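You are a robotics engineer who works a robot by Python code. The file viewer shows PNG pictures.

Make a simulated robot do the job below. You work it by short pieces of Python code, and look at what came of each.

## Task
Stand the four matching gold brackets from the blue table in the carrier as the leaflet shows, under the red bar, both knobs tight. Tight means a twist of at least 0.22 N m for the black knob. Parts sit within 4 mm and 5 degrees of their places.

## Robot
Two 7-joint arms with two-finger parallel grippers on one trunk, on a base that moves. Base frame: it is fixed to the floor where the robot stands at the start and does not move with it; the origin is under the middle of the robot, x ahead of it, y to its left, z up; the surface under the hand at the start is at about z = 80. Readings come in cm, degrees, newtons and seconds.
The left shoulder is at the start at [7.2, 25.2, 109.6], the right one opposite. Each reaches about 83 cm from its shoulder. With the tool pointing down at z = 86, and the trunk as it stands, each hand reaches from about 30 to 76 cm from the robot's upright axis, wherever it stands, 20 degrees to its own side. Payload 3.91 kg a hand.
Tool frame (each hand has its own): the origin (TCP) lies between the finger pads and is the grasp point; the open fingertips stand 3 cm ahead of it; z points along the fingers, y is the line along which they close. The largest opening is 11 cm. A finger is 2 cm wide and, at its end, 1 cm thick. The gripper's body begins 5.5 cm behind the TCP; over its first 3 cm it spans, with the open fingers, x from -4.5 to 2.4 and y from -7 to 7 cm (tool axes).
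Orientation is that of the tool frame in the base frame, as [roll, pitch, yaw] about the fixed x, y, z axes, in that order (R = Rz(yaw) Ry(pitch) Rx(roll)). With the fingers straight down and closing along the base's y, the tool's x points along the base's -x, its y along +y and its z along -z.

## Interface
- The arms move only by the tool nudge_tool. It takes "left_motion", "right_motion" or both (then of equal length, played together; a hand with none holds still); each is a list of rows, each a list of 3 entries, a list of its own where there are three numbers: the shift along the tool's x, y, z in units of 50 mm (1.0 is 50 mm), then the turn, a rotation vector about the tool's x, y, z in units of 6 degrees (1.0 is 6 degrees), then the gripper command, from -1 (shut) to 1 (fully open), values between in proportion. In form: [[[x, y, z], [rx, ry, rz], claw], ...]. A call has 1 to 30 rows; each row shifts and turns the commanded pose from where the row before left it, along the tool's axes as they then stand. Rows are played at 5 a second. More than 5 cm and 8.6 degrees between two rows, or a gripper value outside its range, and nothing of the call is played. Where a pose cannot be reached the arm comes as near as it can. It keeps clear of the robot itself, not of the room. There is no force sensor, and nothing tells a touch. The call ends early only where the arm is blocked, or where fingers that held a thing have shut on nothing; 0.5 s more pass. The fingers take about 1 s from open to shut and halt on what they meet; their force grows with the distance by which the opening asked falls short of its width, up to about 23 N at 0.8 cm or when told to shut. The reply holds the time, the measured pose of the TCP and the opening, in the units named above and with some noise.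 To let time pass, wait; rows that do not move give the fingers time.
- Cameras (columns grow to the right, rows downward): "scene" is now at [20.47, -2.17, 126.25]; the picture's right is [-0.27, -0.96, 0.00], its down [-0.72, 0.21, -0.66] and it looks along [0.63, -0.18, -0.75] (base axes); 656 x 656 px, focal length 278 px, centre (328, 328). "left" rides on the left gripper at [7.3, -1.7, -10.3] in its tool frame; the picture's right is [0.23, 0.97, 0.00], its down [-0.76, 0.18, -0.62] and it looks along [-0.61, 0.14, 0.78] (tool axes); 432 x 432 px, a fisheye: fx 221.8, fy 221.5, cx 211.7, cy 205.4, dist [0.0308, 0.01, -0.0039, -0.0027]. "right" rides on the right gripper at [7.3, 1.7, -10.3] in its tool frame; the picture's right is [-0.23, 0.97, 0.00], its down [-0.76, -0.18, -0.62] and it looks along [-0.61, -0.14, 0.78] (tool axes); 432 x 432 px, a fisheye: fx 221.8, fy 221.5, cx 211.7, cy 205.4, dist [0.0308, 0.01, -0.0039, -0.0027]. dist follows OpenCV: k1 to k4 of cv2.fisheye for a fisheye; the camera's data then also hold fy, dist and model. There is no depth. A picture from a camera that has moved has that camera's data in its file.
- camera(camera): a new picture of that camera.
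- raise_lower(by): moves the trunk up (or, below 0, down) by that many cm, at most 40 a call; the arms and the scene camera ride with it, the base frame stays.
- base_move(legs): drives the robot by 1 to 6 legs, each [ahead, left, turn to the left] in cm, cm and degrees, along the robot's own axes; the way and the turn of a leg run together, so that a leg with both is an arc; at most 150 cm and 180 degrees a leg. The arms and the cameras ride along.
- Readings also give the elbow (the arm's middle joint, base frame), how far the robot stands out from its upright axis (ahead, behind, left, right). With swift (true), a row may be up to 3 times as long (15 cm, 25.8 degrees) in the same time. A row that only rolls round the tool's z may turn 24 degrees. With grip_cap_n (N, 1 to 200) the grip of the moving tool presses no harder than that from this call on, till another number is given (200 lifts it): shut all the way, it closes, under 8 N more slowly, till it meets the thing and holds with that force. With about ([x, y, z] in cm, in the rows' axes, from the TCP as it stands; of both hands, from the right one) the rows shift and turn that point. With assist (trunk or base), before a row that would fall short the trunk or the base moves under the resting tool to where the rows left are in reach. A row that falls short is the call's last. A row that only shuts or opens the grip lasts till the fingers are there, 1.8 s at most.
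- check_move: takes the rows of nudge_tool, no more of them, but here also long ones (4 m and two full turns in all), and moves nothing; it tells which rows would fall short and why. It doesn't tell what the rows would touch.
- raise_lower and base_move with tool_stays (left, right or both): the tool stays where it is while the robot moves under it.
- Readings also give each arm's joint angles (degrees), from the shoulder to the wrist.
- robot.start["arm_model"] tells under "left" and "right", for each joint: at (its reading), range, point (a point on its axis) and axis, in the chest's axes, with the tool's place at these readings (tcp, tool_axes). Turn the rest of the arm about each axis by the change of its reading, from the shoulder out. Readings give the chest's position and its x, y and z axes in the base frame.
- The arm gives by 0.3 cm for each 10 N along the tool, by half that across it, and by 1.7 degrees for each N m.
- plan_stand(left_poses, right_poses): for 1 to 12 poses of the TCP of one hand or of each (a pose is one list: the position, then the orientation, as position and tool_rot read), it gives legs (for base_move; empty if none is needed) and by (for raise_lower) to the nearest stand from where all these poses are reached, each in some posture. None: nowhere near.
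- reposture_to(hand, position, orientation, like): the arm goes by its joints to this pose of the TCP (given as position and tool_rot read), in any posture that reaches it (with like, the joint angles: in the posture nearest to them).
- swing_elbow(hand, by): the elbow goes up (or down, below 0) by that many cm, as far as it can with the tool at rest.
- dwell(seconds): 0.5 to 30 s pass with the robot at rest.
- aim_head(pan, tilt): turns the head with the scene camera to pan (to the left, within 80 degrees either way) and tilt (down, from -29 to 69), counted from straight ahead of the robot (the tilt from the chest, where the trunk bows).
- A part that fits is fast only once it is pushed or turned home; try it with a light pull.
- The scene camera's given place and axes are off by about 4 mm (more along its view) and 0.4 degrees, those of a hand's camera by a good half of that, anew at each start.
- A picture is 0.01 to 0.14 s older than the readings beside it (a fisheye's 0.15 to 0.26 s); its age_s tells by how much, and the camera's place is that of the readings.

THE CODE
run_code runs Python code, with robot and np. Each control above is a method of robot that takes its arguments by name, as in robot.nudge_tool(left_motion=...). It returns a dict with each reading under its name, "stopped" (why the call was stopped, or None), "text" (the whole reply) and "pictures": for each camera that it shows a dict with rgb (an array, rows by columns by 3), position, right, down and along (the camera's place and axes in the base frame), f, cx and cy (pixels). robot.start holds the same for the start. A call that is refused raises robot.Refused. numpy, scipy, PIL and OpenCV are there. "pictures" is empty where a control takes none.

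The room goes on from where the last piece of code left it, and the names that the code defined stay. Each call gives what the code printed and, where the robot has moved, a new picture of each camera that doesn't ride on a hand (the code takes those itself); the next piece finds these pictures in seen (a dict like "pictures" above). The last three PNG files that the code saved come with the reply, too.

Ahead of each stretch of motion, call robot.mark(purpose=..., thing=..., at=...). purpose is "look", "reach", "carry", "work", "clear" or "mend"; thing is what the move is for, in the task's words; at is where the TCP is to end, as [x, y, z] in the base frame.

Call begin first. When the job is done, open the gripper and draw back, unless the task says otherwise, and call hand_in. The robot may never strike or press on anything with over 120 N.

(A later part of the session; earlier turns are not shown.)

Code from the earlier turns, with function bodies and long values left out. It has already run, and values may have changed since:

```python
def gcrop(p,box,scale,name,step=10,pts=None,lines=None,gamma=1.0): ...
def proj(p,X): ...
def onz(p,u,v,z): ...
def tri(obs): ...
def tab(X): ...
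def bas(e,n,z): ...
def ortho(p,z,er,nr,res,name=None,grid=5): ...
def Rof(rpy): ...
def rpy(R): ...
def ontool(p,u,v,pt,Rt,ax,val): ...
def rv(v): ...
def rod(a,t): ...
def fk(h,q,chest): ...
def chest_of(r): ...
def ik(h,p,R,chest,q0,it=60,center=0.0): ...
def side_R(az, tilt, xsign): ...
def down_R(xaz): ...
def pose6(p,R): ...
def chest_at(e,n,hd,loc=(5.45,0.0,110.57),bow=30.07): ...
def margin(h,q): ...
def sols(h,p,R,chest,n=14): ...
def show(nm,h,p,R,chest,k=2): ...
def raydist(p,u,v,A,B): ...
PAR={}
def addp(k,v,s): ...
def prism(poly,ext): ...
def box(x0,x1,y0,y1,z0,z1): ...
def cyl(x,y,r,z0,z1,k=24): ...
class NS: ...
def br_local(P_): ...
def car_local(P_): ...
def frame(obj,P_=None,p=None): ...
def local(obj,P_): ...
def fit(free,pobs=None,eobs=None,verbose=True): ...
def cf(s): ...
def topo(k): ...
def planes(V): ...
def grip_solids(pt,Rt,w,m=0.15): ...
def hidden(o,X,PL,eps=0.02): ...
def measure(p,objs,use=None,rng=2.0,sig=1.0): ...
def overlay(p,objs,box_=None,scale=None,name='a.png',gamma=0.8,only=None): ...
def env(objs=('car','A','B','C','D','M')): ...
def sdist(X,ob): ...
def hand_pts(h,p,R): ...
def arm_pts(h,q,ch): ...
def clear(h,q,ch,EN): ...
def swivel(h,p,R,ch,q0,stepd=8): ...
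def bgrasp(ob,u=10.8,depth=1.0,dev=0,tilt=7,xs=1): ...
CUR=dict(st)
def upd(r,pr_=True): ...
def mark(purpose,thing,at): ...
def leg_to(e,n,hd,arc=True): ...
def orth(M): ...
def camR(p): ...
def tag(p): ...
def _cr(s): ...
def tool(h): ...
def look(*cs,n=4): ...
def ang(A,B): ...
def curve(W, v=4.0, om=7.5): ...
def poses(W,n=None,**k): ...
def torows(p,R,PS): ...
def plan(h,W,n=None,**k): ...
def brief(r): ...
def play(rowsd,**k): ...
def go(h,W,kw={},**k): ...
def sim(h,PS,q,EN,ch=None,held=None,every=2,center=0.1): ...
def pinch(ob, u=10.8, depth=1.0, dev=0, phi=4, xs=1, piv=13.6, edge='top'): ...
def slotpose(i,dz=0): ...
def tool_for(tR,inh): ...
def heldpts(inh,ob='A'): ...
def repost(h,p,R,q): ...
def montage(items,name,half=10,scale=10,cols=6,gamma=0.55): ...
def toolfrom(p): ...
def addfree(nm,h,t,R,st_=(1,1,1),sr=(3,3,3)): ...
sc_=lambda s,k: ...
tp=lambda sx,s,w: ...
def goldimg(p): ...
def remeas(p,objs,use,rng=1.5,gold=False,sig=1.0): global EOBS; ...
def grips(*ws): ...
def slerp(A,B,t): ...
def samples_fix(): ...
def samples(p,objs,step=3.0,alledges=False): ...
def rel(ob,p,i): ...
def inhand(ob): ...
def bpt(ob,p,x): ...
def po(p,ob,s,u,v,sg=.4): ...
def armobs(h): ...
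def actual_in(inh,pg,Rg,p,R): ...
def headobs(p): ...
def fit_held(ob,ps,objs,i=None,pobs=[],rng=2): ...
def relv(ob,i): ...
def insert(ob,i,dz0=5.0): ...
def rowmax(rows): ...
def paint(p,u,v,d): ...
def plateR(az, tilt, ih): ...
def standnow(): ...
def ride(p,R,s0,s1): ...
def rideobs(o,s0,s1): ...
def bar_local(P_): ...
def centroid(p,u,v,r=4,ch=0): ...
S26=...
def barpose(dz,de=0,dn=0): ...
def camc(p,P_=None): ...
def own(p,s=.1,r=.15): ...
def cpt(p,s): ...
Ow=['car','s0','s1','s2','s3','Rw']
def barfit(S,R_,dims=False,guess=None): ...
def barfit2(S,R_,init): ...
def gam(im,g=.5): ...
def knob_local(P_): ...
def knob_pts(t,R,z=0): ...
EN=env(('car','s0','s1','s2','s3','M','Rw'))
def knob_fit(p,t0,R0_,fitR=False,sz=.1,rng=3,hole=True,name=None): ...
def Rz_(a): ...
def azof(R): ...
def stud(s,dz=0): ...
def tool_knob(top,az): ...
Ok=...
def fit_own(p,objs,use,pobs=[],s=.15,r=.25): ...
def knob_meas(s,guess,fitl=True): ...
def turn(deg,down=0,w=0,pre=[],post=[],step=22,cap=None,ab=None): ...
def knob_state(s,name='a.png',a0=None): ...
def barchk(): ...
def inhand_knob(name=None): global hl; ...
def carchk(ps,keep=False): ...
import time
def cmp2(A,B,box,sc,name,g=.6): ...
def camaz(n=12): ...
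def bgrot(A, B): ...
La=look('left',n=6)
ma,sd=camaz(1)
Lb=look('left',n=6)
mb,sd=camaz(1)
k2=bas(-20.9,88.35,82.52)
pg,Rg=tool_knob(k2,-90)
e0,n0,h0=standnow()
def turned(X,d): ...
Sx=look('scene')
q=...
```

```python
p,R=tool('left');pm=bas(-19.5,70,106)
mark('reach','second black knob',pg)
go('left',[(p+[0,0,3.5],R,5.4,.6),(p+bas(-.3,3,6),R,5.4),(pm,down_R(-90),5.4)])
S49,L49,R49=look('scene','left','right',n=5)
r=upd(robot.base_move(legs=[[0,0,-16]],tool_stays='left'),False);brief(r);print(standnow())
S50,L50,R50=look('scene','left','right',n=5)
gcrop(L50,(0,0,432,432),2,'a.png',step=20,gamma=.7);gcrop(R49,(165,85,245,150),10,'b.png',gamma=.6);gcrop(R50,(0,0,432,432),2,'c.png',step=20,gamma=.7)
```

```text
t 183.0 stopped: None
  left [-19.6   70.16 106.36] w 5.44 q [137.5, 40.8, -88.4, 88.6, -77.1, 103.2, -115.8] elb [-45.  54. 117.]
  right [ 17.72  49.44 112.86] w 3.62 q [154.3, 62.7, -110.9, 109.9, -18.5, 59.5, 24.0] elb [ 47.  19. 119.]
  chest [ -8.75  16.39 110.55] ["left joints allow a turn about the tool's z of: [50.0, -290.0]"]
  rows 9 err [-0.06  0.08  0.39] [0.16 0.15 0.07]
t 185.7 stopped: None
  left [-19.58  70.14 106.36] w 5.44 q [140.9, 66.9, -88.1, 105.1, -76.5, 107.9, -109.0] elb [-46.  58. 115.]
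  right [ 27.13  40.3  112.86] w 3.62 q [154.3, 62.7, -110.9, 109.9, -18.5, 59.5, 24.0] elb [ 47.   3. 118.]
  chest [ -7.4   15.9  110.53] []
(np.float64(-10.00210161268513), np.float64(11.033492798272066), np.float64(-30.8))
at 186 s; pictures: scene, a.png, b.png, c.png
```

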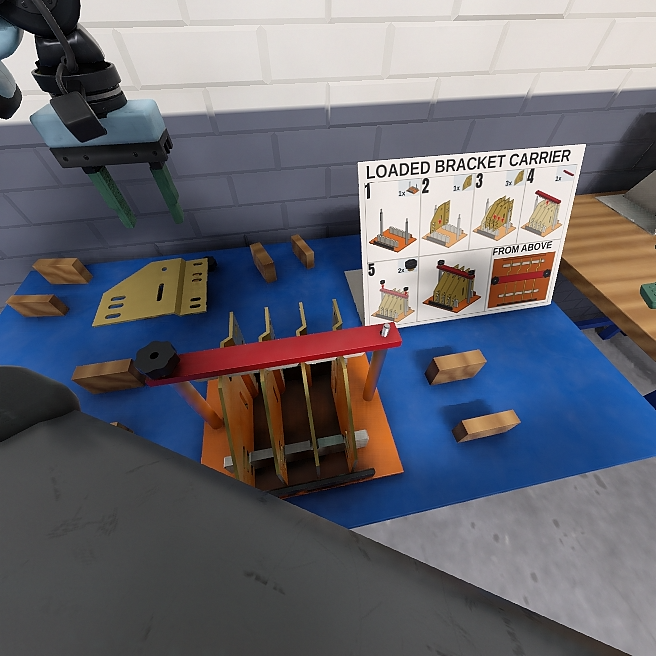

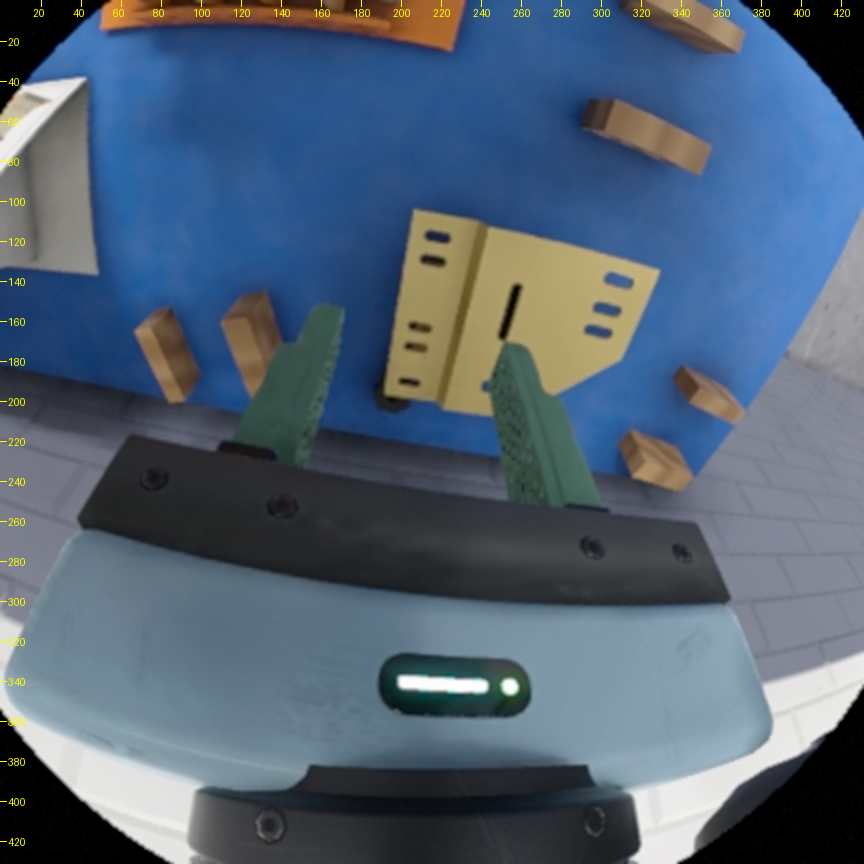

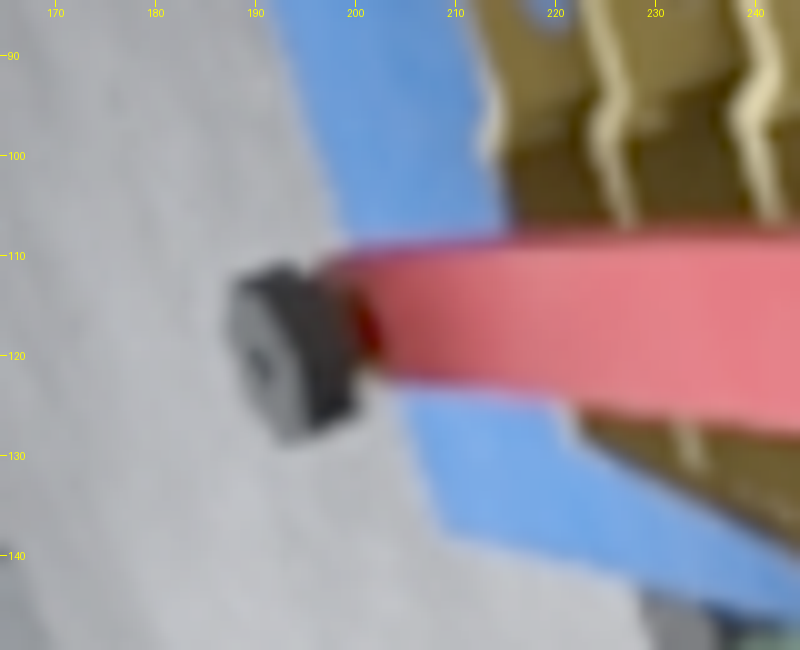

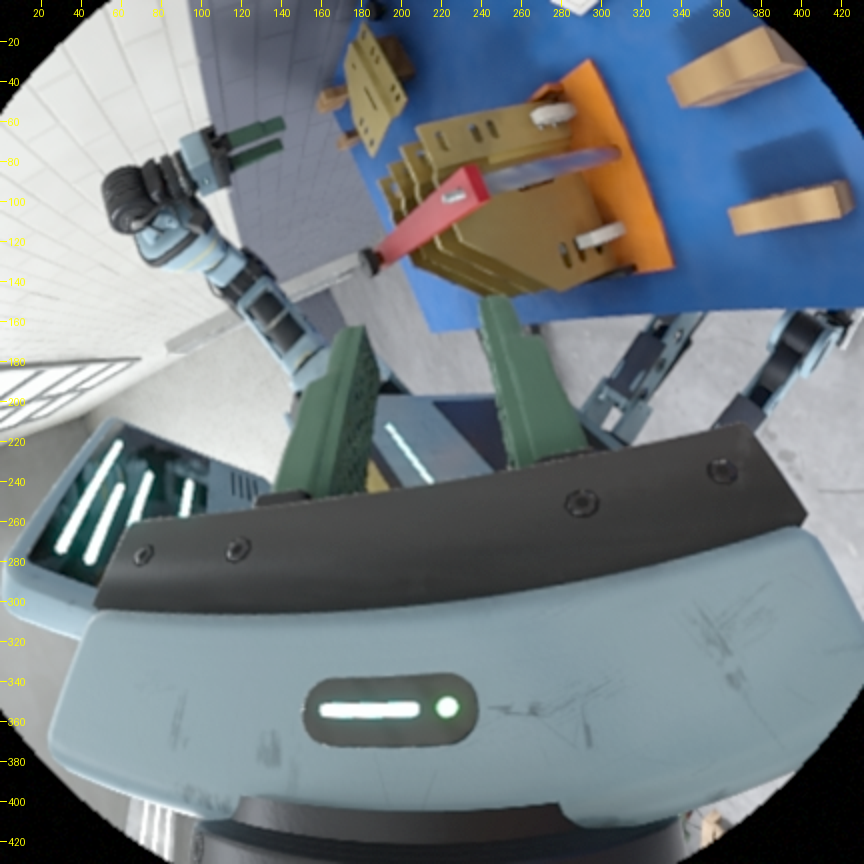

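```python
carchk([S50]);carchk([R50]);carchk([S50,R50])
fit_own(S50,Ok,['car','Rw']);print({k:round(v,2) for k,v in PAR.items() if k.startswith(S50['own']+'.')},{k:round(v,2) for k,v in PAR.items() if k.startswith(S26['own']+'.')})
fit_own(R50,Ok,['car','Rw']);print({k:round(v,2) for k,v in PAR.items() if k.startswith(R50['own']+'.')})
u,v=proj(camc(L50),k2)[0];print(u,v)
gcrop(L50,(170,175,230,225),12,'b.png',pts=[(u,v)],gamma=.5)
pa=pg+bas(0,.3,8.5)
go('left',[(bas(-20.7,85,99),Rg,5.4),(pa,Rg,5.4)])
S51,L51=look('scene','left',n=5)
overlay(L51,['M'],(130,60,300,240),5,'a.png')
print(proj(camc(L51),k2))
```

```text
carrier shift {'car.e': np.float64(0.0), 'car.n': np.float64(0.0), 'car.psi': np.float64(-0.1), 'car.z': np.float64(0.0)}
carrier shift {'car.e': np.float64(0.21), 'car.n': np.float64(-0.05), 'car.psi': np.float64(0.24), 'car.z': np.float64(0.0)}
carrier shift {'car.e': np.float64(0.02), 'car.n': np.float64(0.0), 'car.psi': np.float64(0.0), 'car.z': np.float64(0.0)}
o15.t0=0.03(0.06) o15.r0=-0.03(0.09) o15.t1=0.02(0.08) o15.r1=0.06(0.08) o15.t2=0.08(0.03) o15.r2=0.02(0.07)
edge mad [('s', 'car', 292, 0.13), ('s', 'Rw', 283, 0.13)]
{'o15.t0': np.float64(0.03), 'o15.r0': np.float64(-0.03), 'o15.t1': np.float64(0.02), 'o15.r1': np.float64(0.06), 'o15.t2': np.float64(0.08), 'o15.r2': np.float64(0.02)} {'o1.t0': np.float64(0.01), 'o1.r0': np.float64(-0.03), 'o1.t1': np.float64(0.01), 'o1.r1': np.float64(0.05), 'o1.t2': np.float64(0.06), 'o1.r2': np.float64(-0.02)}
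o16.t0=-0.06(0.10) o16.r0=0.09(0.14) o16.t1=0.06(0.11) o16.r1=-0.15(0.14) o16.t2=0.04(0.12) o16.r2=-0.02(0.15)
edge mad [('r', 'car', 148, 0.26), ('r', 'Rw', 19, 0.13)]
{'o16.t0': np.float64(-0.06), 'o16.r0': np.float64(0.09), 'o16.t1': np.float64(0.06), 'o16.r1': np.float64(-0.15), 'o16.t2': np.float64(0.04), 'o16.r2': np.float64(-0.02)}
196.6747875475704 199.272272584942
t 188.2 stopped: None
  left [-20.94  88.43  92.21] w 5.44 q [124.0, 51.5, -94.1, 58.6, -87.5, 90.5, -142.5] elb [-37.  62. 111.]
  right [ 27.13  40.32 112.85] w 3.62 q [154.4, 62.7, -110.8, 109.8, -18.5, 59.6, 24.1] elb [ 47.   3. 118.]
  chest [ -7.39  15.91 110.48] ["left joints allow a turn about the tool's z of: [30.0, -310.0]"]
  rows 7 err [ 0.07  0.03 -0.07] [ 0.03  0.1  -0.1 ]
[[210.46 138.57]]
at 188 s; pictures: scene, b.png, a.png
```

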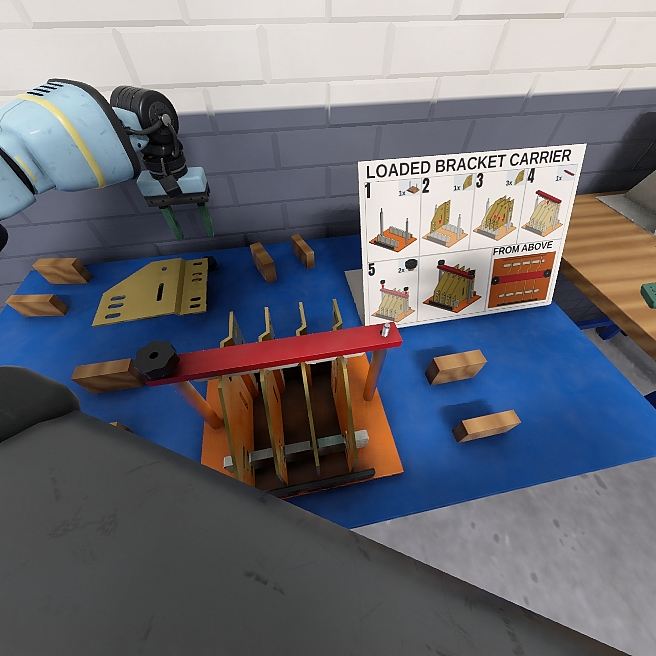

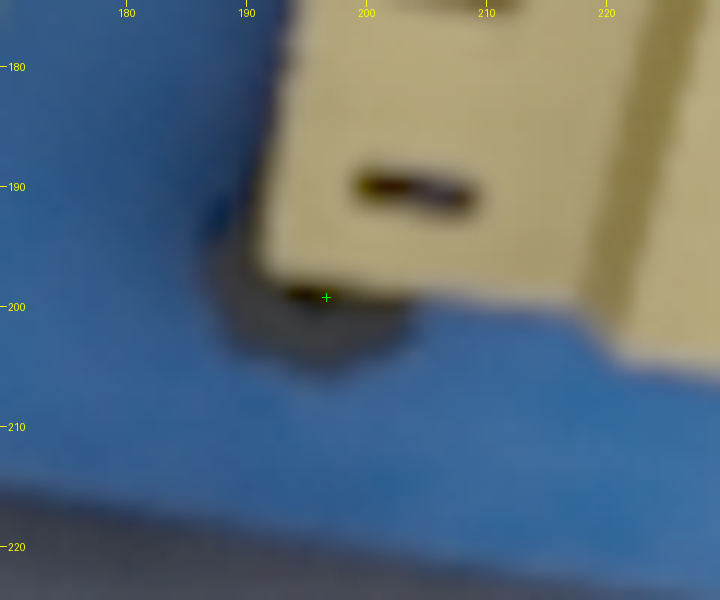

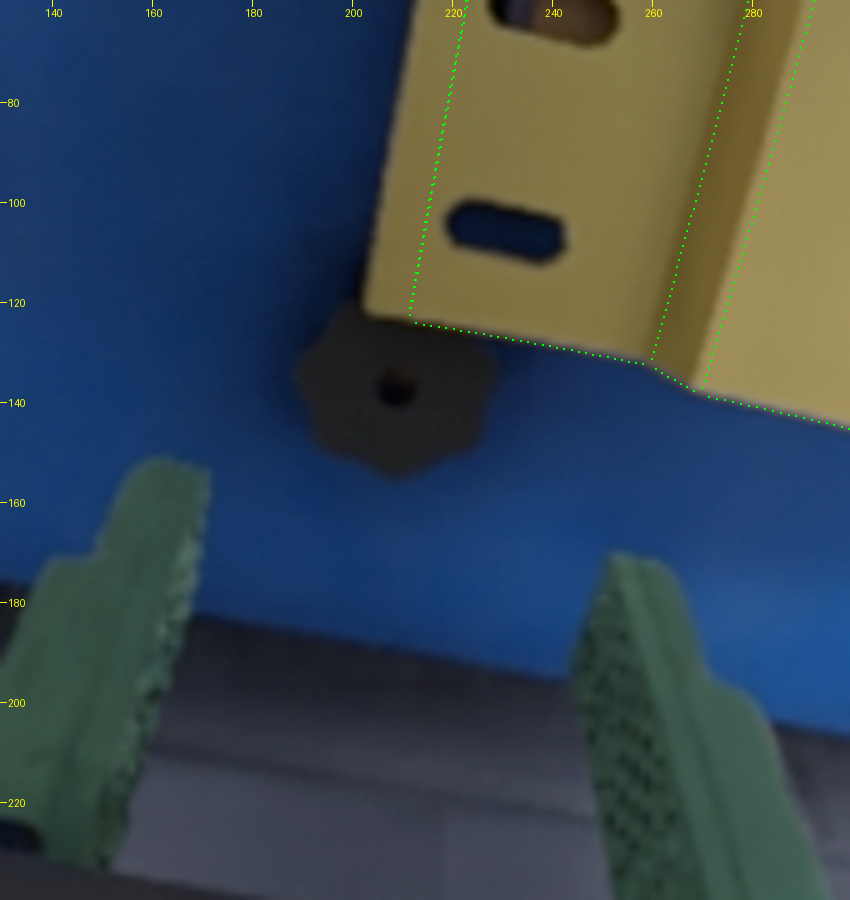

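```python
best=None
for da in np.arange(0,51,8.6):
    t,R,x,n_=knob_fit(L51,k2,Rz_(da),sz=.01);s=n_-abs(x[3])
    if best is None or s>best[0]: best=(s,t,R)
t2,R2,x,n_=knob_fit(L51,*best[1:],sz=.01,name='a.png')
pt,Rt=tool('left');print(tab(t2),'in tool',Rt.T@(t2-pt),'in hand',(azof(R2)-azof(Rt))%(360/7),n_)
q=camc(L51)
for uv in[(202.5,122.3),(259.5,132.3)]: print('M edge',tab(onz(q,*uv,85)),Rt.T@(onz(q,*uv,85)-pt))
X,e=tri([(camc(L51),202.5,122.3),(camc(L50),191,197.3)]);print(tab(X),e)
tM,RM=frame('M');print([ (np.array([tab(x) for x in v@RM.T+tM]).min(0).round(1),np.array([tab(x) for x in v@RM.T+tM]).max(0).round(1)) for v in local('M',PAR)])
gcrop(S51,(150,190,240,290),9,'b.png',gamma=.6,pts=proj(camc(S51),t2))
```

```text
[-20.71  88.25  82.52] in tool [ 0.28 -0.16  9.63] in hand 39.90853187794902 81
M edge [-19.75  86.15  85.  ] [ 2.38 -1.12  7.14]
M edge [-24.53  85.85  85.  ] [2.68 3.65 7.15]
[-19.67  86.1   85.19] [array([-0.9, -0.2]), array([0.4, 0. ])]
[(array([-38.9,  68.6,  85.6]), array([-24.2,  85.9,  86. ])), (array([-25.2,  69.4,  84.6]), array([-23.6,  85.9,  86. ])), (array([-24.5,  69.5,  84.6]), array([-19.5,  86.1,  85. ]))]
at 188 s; pictures: a.png, b.png
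```

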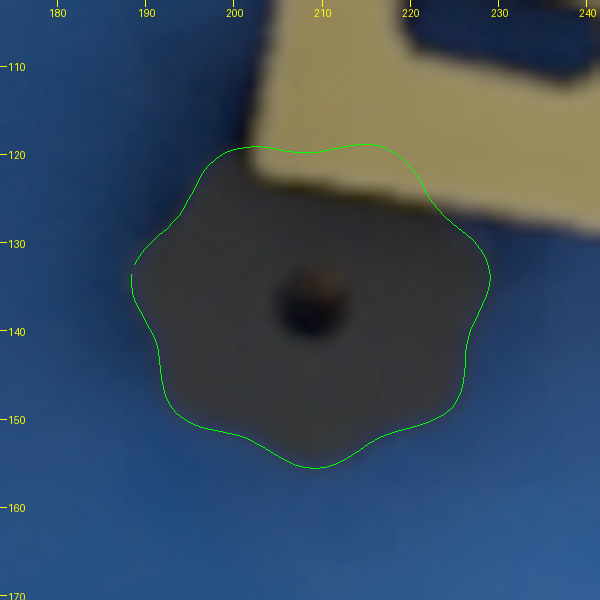

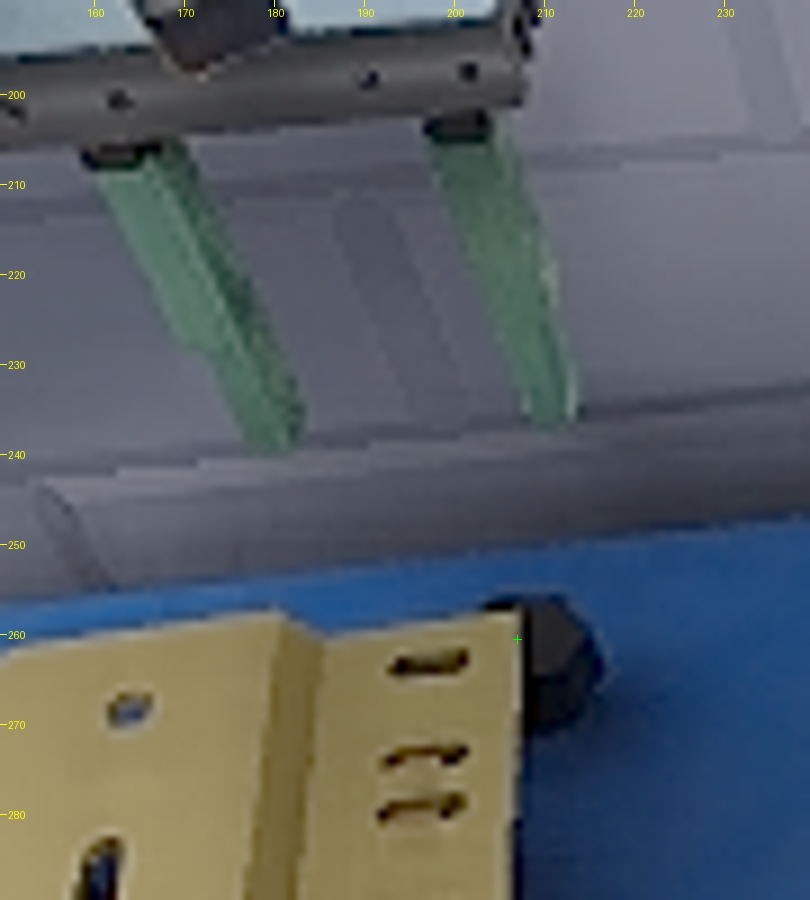

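```python
Rg=down_R(-88.6);pg=bas(-20.74,88.35,83.72)
mark('reach','second black knob',pg)
go('left',[(pg+[0,0,4],Rg,5.4),(pg,Rg,5.4,.5)])
L52=look('left',n=5);pt,Rt=tool('left');h2=centroid(L52,208,189,11,1);print(h2,ontool(camc(L52),*h2,pt,Rt,2,1.05))
hl=h2;a=inhand_knob('a.png');gcrop(L52,(120,90,310,260),4.5,'b.png',gamma=.55)
```

```text
t 189.4 stopped: None
  left [-20.77  88.16  83.65] w 5.44 q [115.2, 50.9, -94.3, 58.0, -88.3, 81.5, -140.6] elb [-37.  62. 107.]
  right [ 27.12  40.32 112.87] w 3.62 q [154.4, 62.7, -110.8, 109.8, -18.5, 59.6, 24.1] elb [ 47.   3. 118.]
  chest [ -7.4   15.9  110.48] ["left joints allow a turn about the tool's z of: [30.0, -310.0]"]
  rows 4 err [-0.04 -0.02  0.01] [-0.02 -0.07  0.35]
(np.float64(210.92331703256684), np.float64(187.70232025803764)) [0.29 0.07 1.05]
   tool az -88.25 knob in hand 37.7 [210.7 187.9] w 5.44 z 83.73
at 189 s; pictures: scene, a.png, b.png
```

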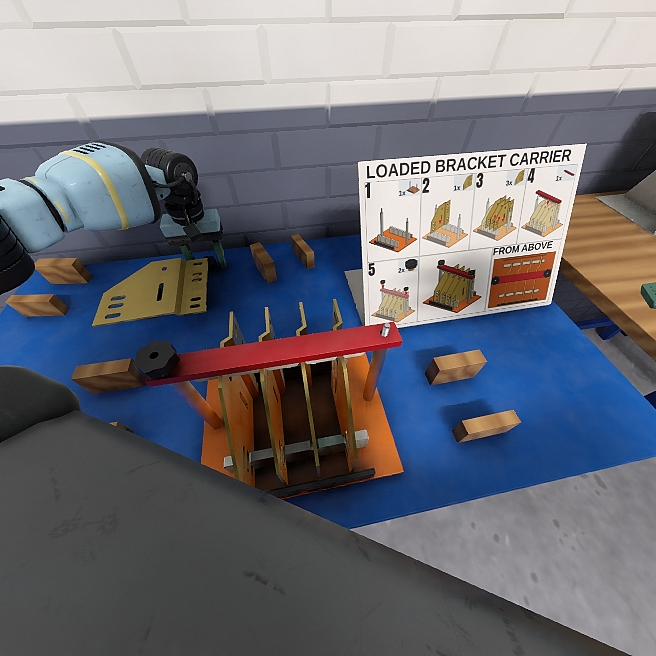

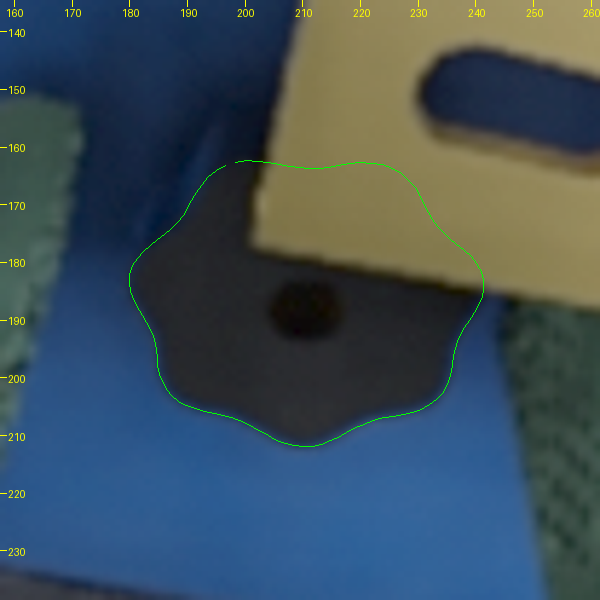

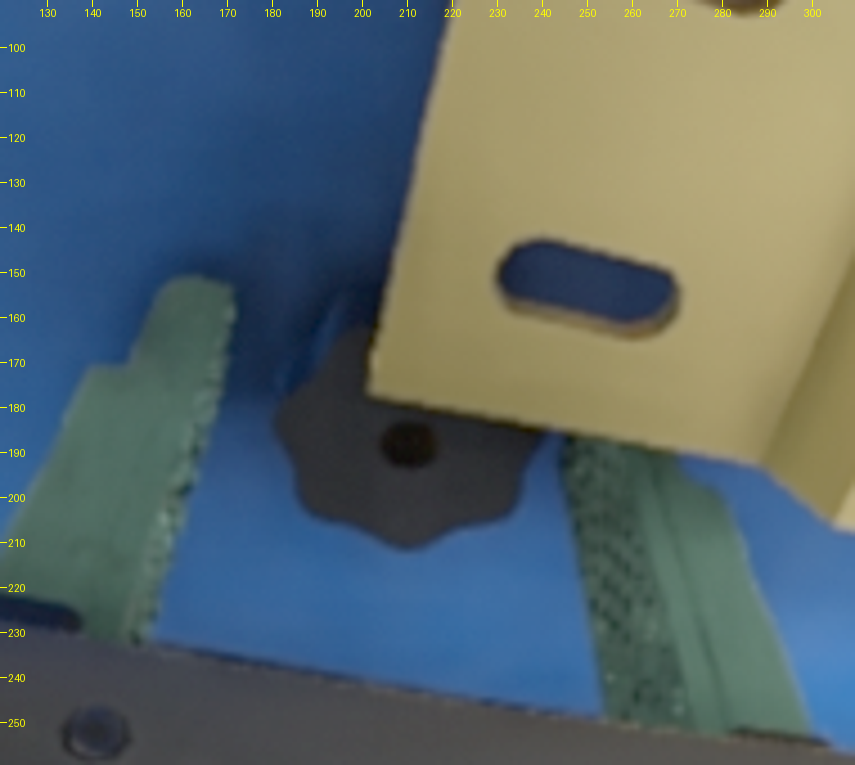

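```python
play({'left':grips(0)},grip_cap_n=12)
a=inhand_knob('a.png')
EN['head']=headobs(S51);EN['other']=armobs('right')
kin=np.array([-.05,-.03,1.2])
p,R=tool('left')
aa=np.linspace(0,2*np.pi,14,endpoint=False);heldk=np.vstack([np.c_[2*np.cos(aa),2*np.sin(aa),0*aa+z] for z in(1.2,2.75)]+[[[0,0,3.72]]])
def Wk(e,n,z,az,s=1): return (bas(e,n,z),down_R(az),0,s)
pe,Re=tool_knob(stud(1,2.52+1.3),128)
W=[(p+bas(0,.5,1.2),R,0,.4),(p+bas(0,.9,4),R,0,.5),(p+bas(0,.9,8.5),R,0),Wk(-19,86,99,-70),Wk(-13,76,106,-15),Wk(-6,64,108.5,45),Wk(2,54,108.5,100),(pe+[0,0,2.2],Re,0),(pe,Re,0,.4)]
PS,rows=plan('left',W); print(len(rows),rowmax(rows))
sim('left',PS,np.array(CUR['left_joint angles']),EN,held=heldk,every=2,center=.02)
```

```text
t 190.5 stopped: None
  left [-20.8   88.17  83.88] w 3.8 q [115.2, 50.8, -94.3, 58.0, -88.3, 81.5, -140.5] elb [-37.  62. 107.]
  right [ 27.12  40.32 112.85] w 3.62 q [154.4, 62.7, -110.8, 109.8, -18.5, 59.6, 24.1] elb [ 47.   3. 118.]
  chest [ -7.4   15.91 110.48] ["left joints allow a turn about the tool's z of: [30.0, -310.0]"]
   tool az -88.32 knob in hand 36.8 [209.  188.5] w 3.8 z 83.86
35 (np.float64(3.9501792752393405), np.float64(7.415249152100738))
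0 [-20.6  88.7  84.7] [ 116.   50.  -94.   57.  -88.   83. -141.] e0.0 elb [-37.  63. 108.] {'M': 4.4, 'wall': 4.3} held table 0.9
2 [-20.6  89.2  89.3] [ 120.   50.  -93.   56.  -88.   88. -142.] e0.0 elb [-36.  63. 109.] {'wall': 3.8} held M 1.9
4 [-20.   87.9  96.4] [ 127.   51.  -92.   59.  -88.   96. -132.] e0.0 elb [-37.  62. 112.] {'wall': 4.8} held M 7.9
6 [-18.6  85.3  99.8] [ 131.   53.  -91.   67.  -87.   99. -111.] e0.0 elb [-38.  62. 114.] {} held wall 10.7
8 [-17.1  82.7 102.3] [134.  53. -91.  73. -85. 102. -90.] e0.0 elb [-39.  62. 115.] {} held wall 13.3
10 [-15.5  80.1 104.1] [136.  53. -91.  79. -83. 103. -70.] e0.0 elb [-39.  61. 116.] {} held wall 15.9
12 [-13.8  77.4 105.5] [139.  53. -91.  84. -80. 104. -49.] e0.0 elb [-39.  61. 116.] {} held M 17.9
14 [-12.   74.3 106.5] [140.  53. -92.  90. -77. 104. -28.] e0.0 elb [-39.  61. 117.] {} held s0 17.1
16 [-10.4  71.4 107.4] [142.  52. -92.  94. -75. 104.  -7.] e0.0 elb [-38.  61. 118.] {} held s0 14.7
18 [ -8.7  68.5 108. ] [144.  50. -92.  98. -72. 104.  14.] e0.0 elb [-38.  61. 119.] {} held s0 12.8
20 [ -7.   65.5 108.4] [145.  48. -92. 102. -70. 103.  34.] e0.0 elb [-37.  61. 120.] {} held s1 11.0
22 [ -5.   62.5 108.5] [146.  45. -92. 105. -68. 101.  55.] e0.0 elb [-35.  61. 121.] {} held s1 9.4
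24 [ -3.   59.8 108.5] [147.  42. -92. 107. -66.  99.  75.] e0.0 elb [-33.  61. 121.] {} held s2 8.4
26 [ -0.9  57.3 108.5] [148.  38. -92. 108. -65.  97.  94.] e0.0 elb [-31.  61. 122.] {} held s2 7.5
28 [  1.5  54.6 108.5] [149.  33. -92. 108. -63.  95. 113.] e0.0 elb [-29.  61. 123.] {} held Rw 7.5
30 [  4.4  51.7 108.4] [150.  27. -93. 107. -62.  93. 132.] e0.0 elb [-25.  60. 125.] {} held car 5.7
32 [  7.9  48.8 107.8] [151.  20. -94. 104. -61.  89. 150.] e0.0 elb [-21.  59. 126.] {} held car 3.8
34 [  8.2  48.5 105.4] [149.  20. -96. 106. -63.  87. 153.] e0.0 elb [-21.  59. 125.] {} held car 1.3
at 191 s; pictures: scene, a.png
```

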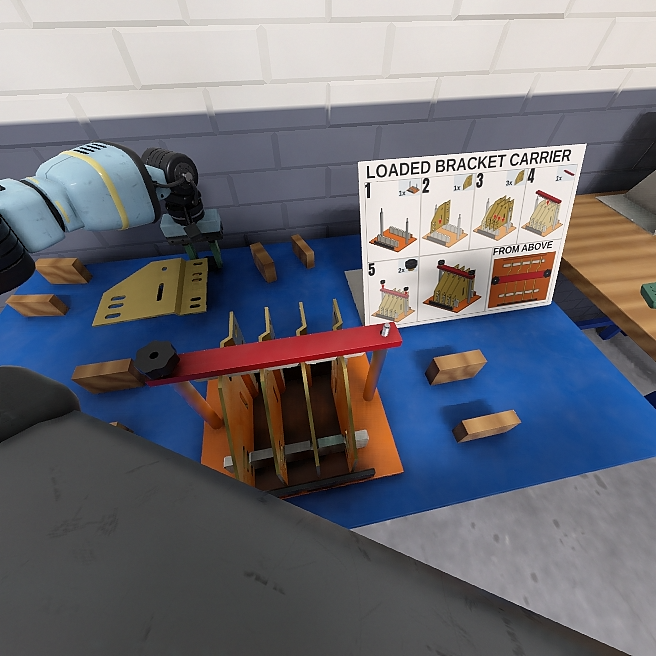

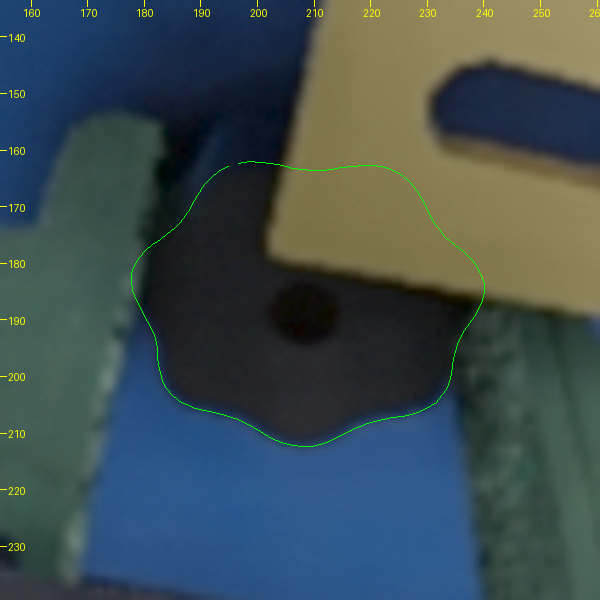

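```python
mark('carry','second black knob',tool_knob(stud(1,2.52-1.1),128)[0])
go('left',W[:3])
a=inhand_knob()
if CUR['left_grip_width']>3.4 and not CUR['stopped']:
    go('left',W[3:],om=8.3)
    S53,L53,R53=look('scene','left','right',n=5)
    gcrop(S53,(330,250,450,370),7,'a.png',gamma=.6);gcrop(L53,(0,0,432,432),2,'b.png',step=20,gamma=.7);gcrop(R53,(170,55,270,135),9,'c.png',gamma=.6)
```

```text
t 192.0 stopped: None
  left [-20.93  89.15  92.3 ] w 3.8 q [123.2, 50.1, -92.1, 55.3, -88.4, 91.3, -142.4] elb [-36.  63. 111.]
  right [ 27.13  40.32 112.85] w 3.62 q [154.4, 62.7, -110.8, 109.8, -18.5, 59.6, 24.1] elb [ 47.   3. 118.]
  chest [ -7.4   15.91 110.48] ["left joints allow a turn about the tool's z of: [30.0, -310.0]"]
  rows 5 err [-0.26  0.03  0.1 ] [ 0.02 -0.11  0.02]
   tool az -88.31 knob in hand 36.6 [208.4 188.9] w 3.8 z 92.46
t 198.3 stopped: None
  left [  8.16  48.39 105.25] w 3.8 q [154.0, 19.0, -101.7, 106.4, -59.2, 81.7, 150.3] elb [-21.  58. 127.]
  right [ 27.13  40.31 112.86] w 3.62 q [154.3, 62.7, -110.9, 109.9, -18.5, 59.5, 24.1] elb [ 47.   3. 118.]
  chest [ -7.39  15.89 110.53] ["left joints allow a turn about the tool's z of: [330.0, -30.0]"]
  rows 29 err [ 0.07  0.01 -0.04] [-0.07 -0.32 -0.11]
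at 198 s; pictures: scene, a.png, b.png, c.png
```

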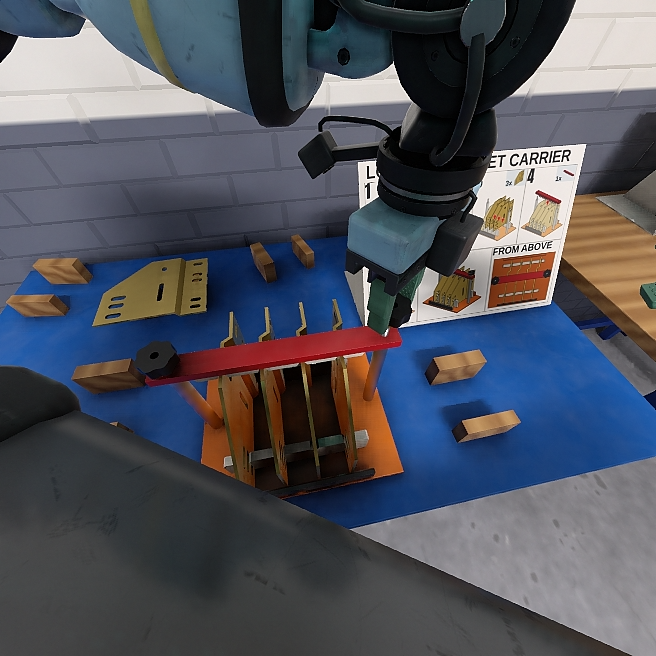

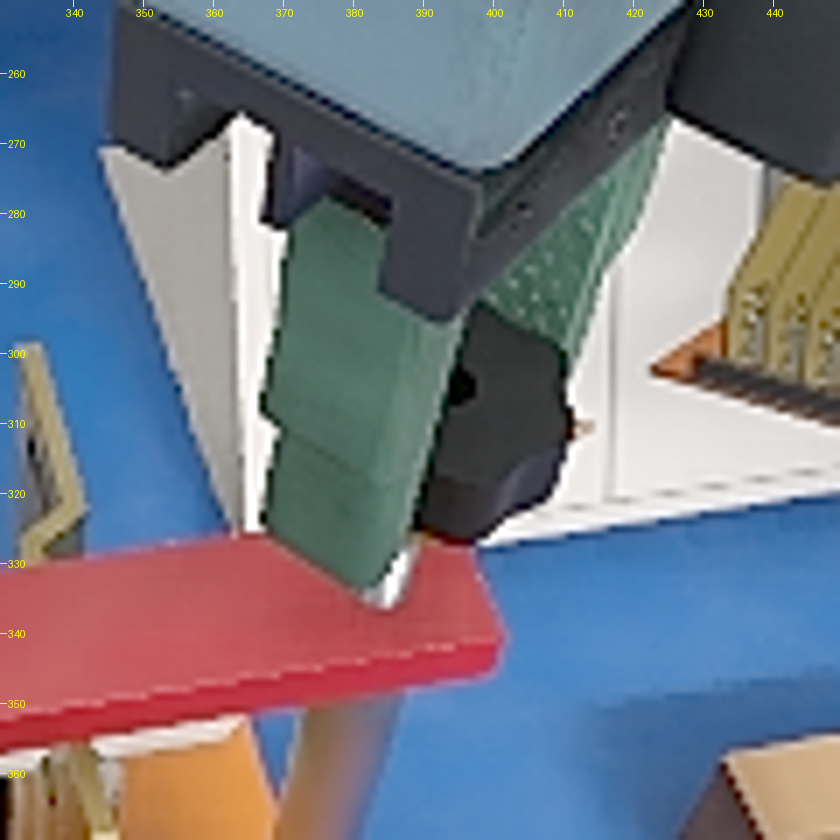

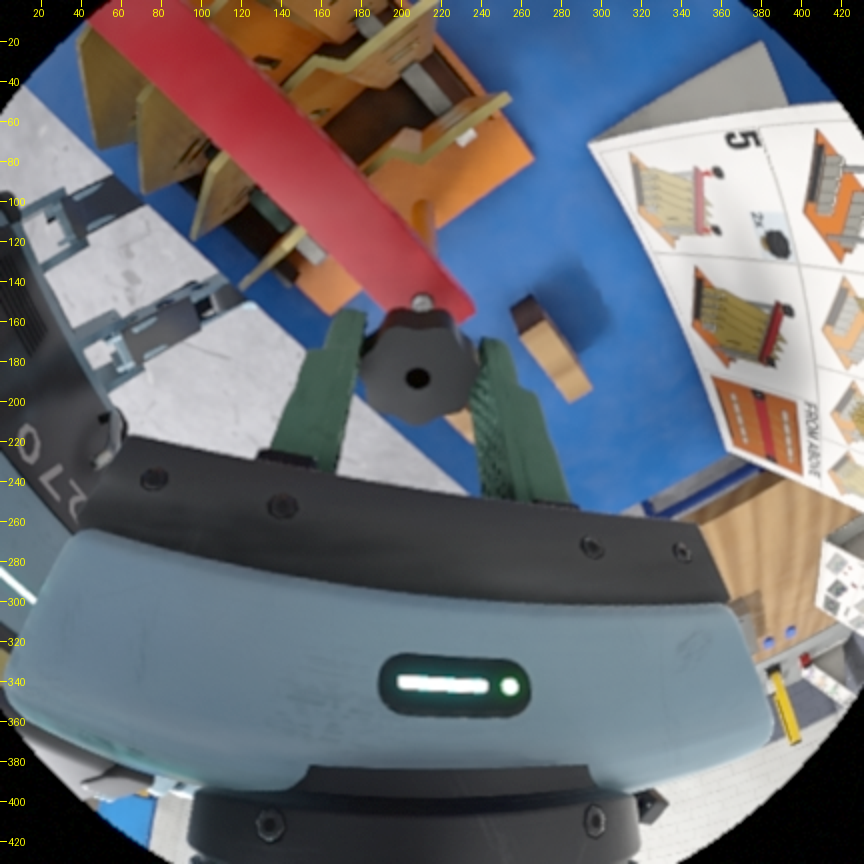

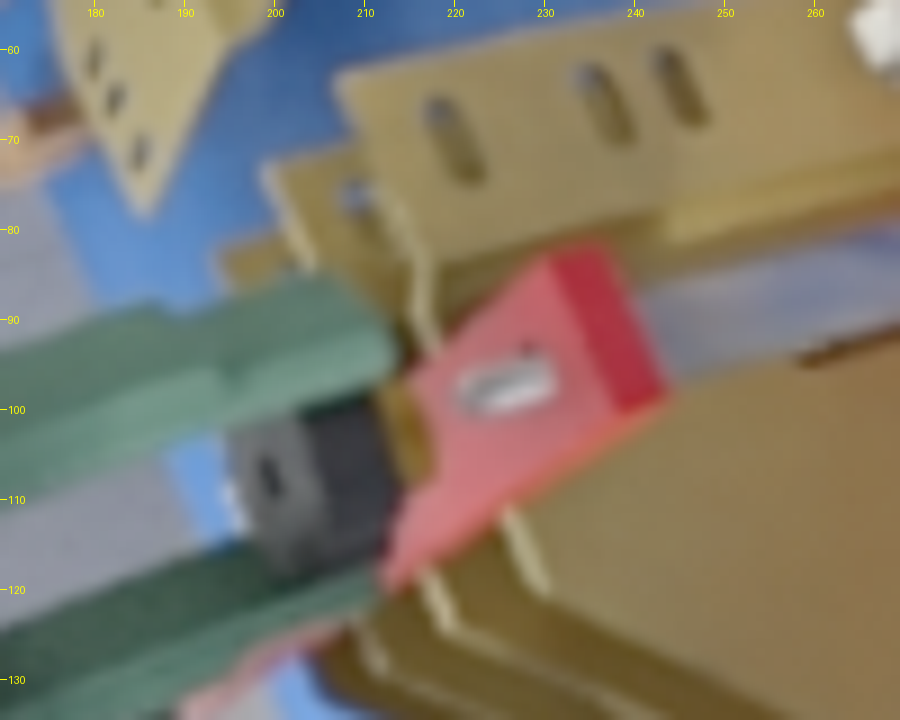

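```python
S53['own']=S50['own'];R53['own']=R50['own']
fit_own(L53,Ow,['car','Rw'])
hl=centroid(L53,*hl,11,1);hr=centroid(R53,199.4,107.3,4,1);print(hl,hr)
pt,Rt=tool('left')
for obs in([(camc(L53),*hl),(camc(R53),*hr)],[(camc(L53),*hl),(camc(S53),394.2,304.3)],[(camc(L53),*hl),(camc(R53),*hr),(camc(S53),394.2,304.3)]):
    X,e=tri(obs);print('knob vs stud',tab(X-stud(1,2.52)),e,'in tool',Rt.T@(X-pt))
aa=np.linspace(0,2*np.pi,40)
def ring(c,r): return c+np.c_[r*np.cos(aa),r*np.sin(aa),0*aa]
def ls(p): q=camc(p);return [proj(q,ring(stud(1),.3)),proj(q,ring(stud(1,-1.55),.4)),proj(q,ring(X,.42)),proj(q,ring(X-[0,0,2.52],1.0)),proj(q,np.array([X,X-[0,0,3.8]]))]
gcrop(L53,(185,130,240,205),12,'a.png',lines=ls(L53),gamma=.7,step=5);gcrop(R53,(190,85,245,125),16,'b.png',lines=ls(R53),gamma=.6,step=5);gcrop(S53,(370,290,420,345),15,'c.png',lines=ls(S53),gamma=.5,step=5)
```

```text
o17.t0=-0.28(0.04) o17.r0=0.10(0.12) o17.t1=0.07(0.07) o17.r1=-0.25(0.08) o17.t2=0.03(0.05) o17.r2=-0.07(0.10)
edge mad [('l', 'car', 169, 0.23), ('l', 'Rw', 132, 0.33)]
(np.float64(208.495533995534), np.float64(188.70951720951723)) (np.float64(199.67009132420094), np.float64(107.88127853881278))
knob vs stud [ 0.07 -0.19  1.06] [array([ 0.7, -0.3]), array([0. , 0.3])] in tool [-0.2  -0.15  1.4 ]
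knob vs stud [ 0.06 -0.2   1.17] [array([0.5, 0.7]), array([-0.5,  0.2])] in tool [-0.2  -0.16  1.29]
knob vs stud [ 0.1  -0.17  1.09] [array([1.2, 0.2]), array([-0.2,  0.3]), array([-0.4,  0.5])] in tool [-0.21 -0.12  1.36]
at 198 s; pictures: a.png, b.png, c.png
```

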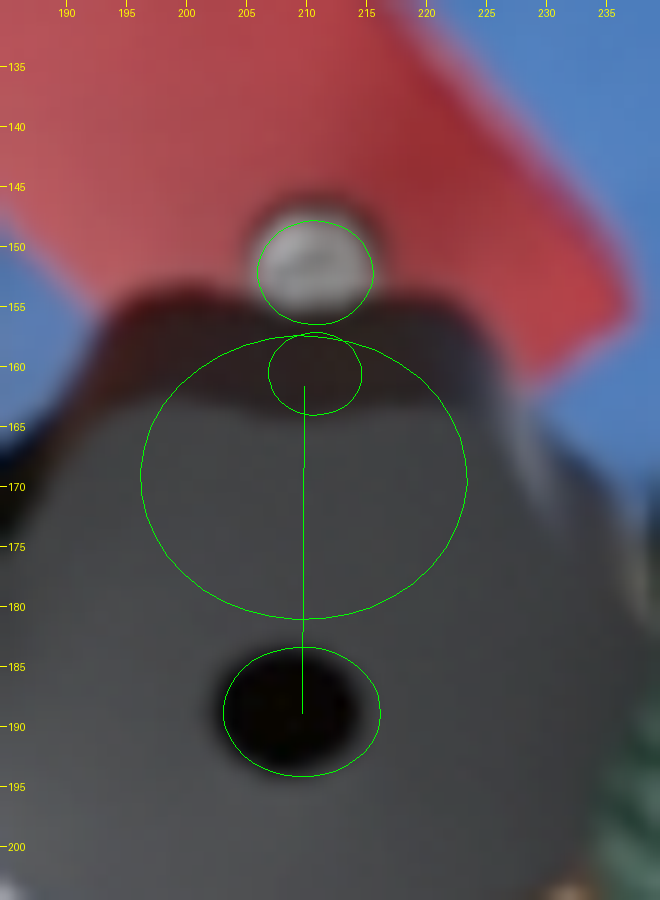

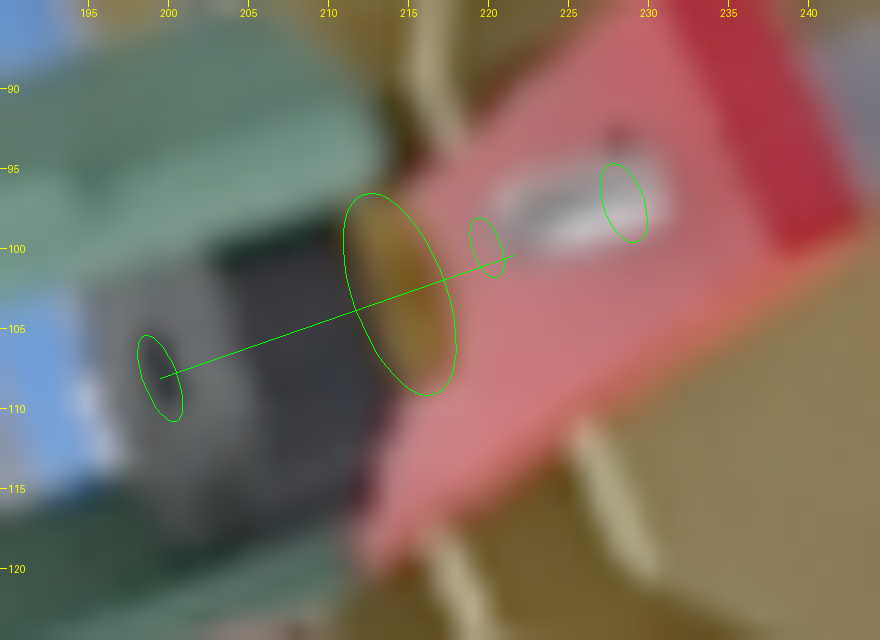

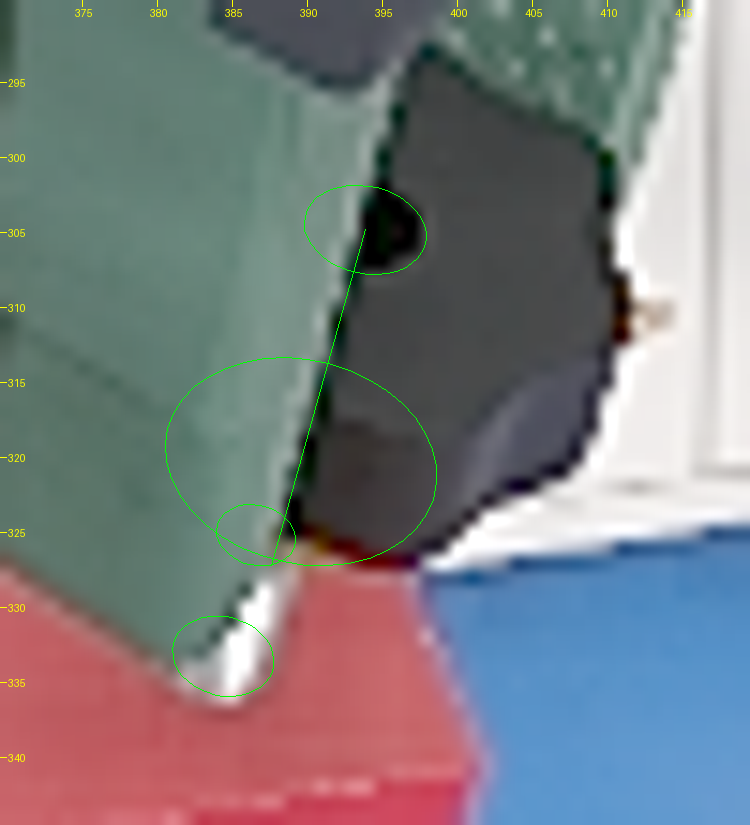

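```python
S51['own']=S50['own']
gcrop(S51,(372,315,402,345),25,'a.png',lines=ls(S51)[:2],gamma=.8,step=5)
R53.pop('own');fit_own(R53,Ow,['car','Rw','s3','s2'])
for obs in([(camc(L53),*hl),(camc(R53),*hr)],[(camc(L53),*hl),(camc(S53),393.5,304.8)],[(camc(L53),*hl),(camc(R53),*hr),(camc(S53),393.5,304.8)]):
    X,e=tri(obs);print('knob vs stud',tab(X-stud(1,2.52)),e,'in tool',Rt.T@(X-pt))
gcrop(R53,(190,85,245,125),16,'b.png',lines=ls(R53),gamma=.6,step=5)
overlay(R53,Ow,(170,20,350,150),5,'c.png')
```

```text
o18.t0=-0.01(0.10) o18.r0=0.18(0.14) o18.t1=0.26(0.10) o18.r1=-0.15(0.13) o18.t2=0.01(0.10) o18.r2=-0.05(0.15)
edge mad [('r', 'car', 175, 0.35), ('r', 's2', 18, 0.3), ('r', 's3', 83, 0.44), ('r', 'Rw', 20, 0.88)]
knob vs stud [ 0.02 -0.18  1.13] [array([ 0.3, -0.1]), array([0. , 0.2])] in tool [-0.17 -0.18  1.32]
knob vs stud [ 0.03 -0.2   1.14] [array([0.1, 0.2]), array([-0.1,  0. ])] in tool [-0.19 -0.19  1.32]
knob vs stud [ 0.04 -0.19  1.13] [array([0.4, 0. ]), array([0.1, 0.2]), array([-0.1, -0. ])] in tool [-0.18 -0.18  1.33]
at 198 s; pictures: a.png, b.png, c.png
```

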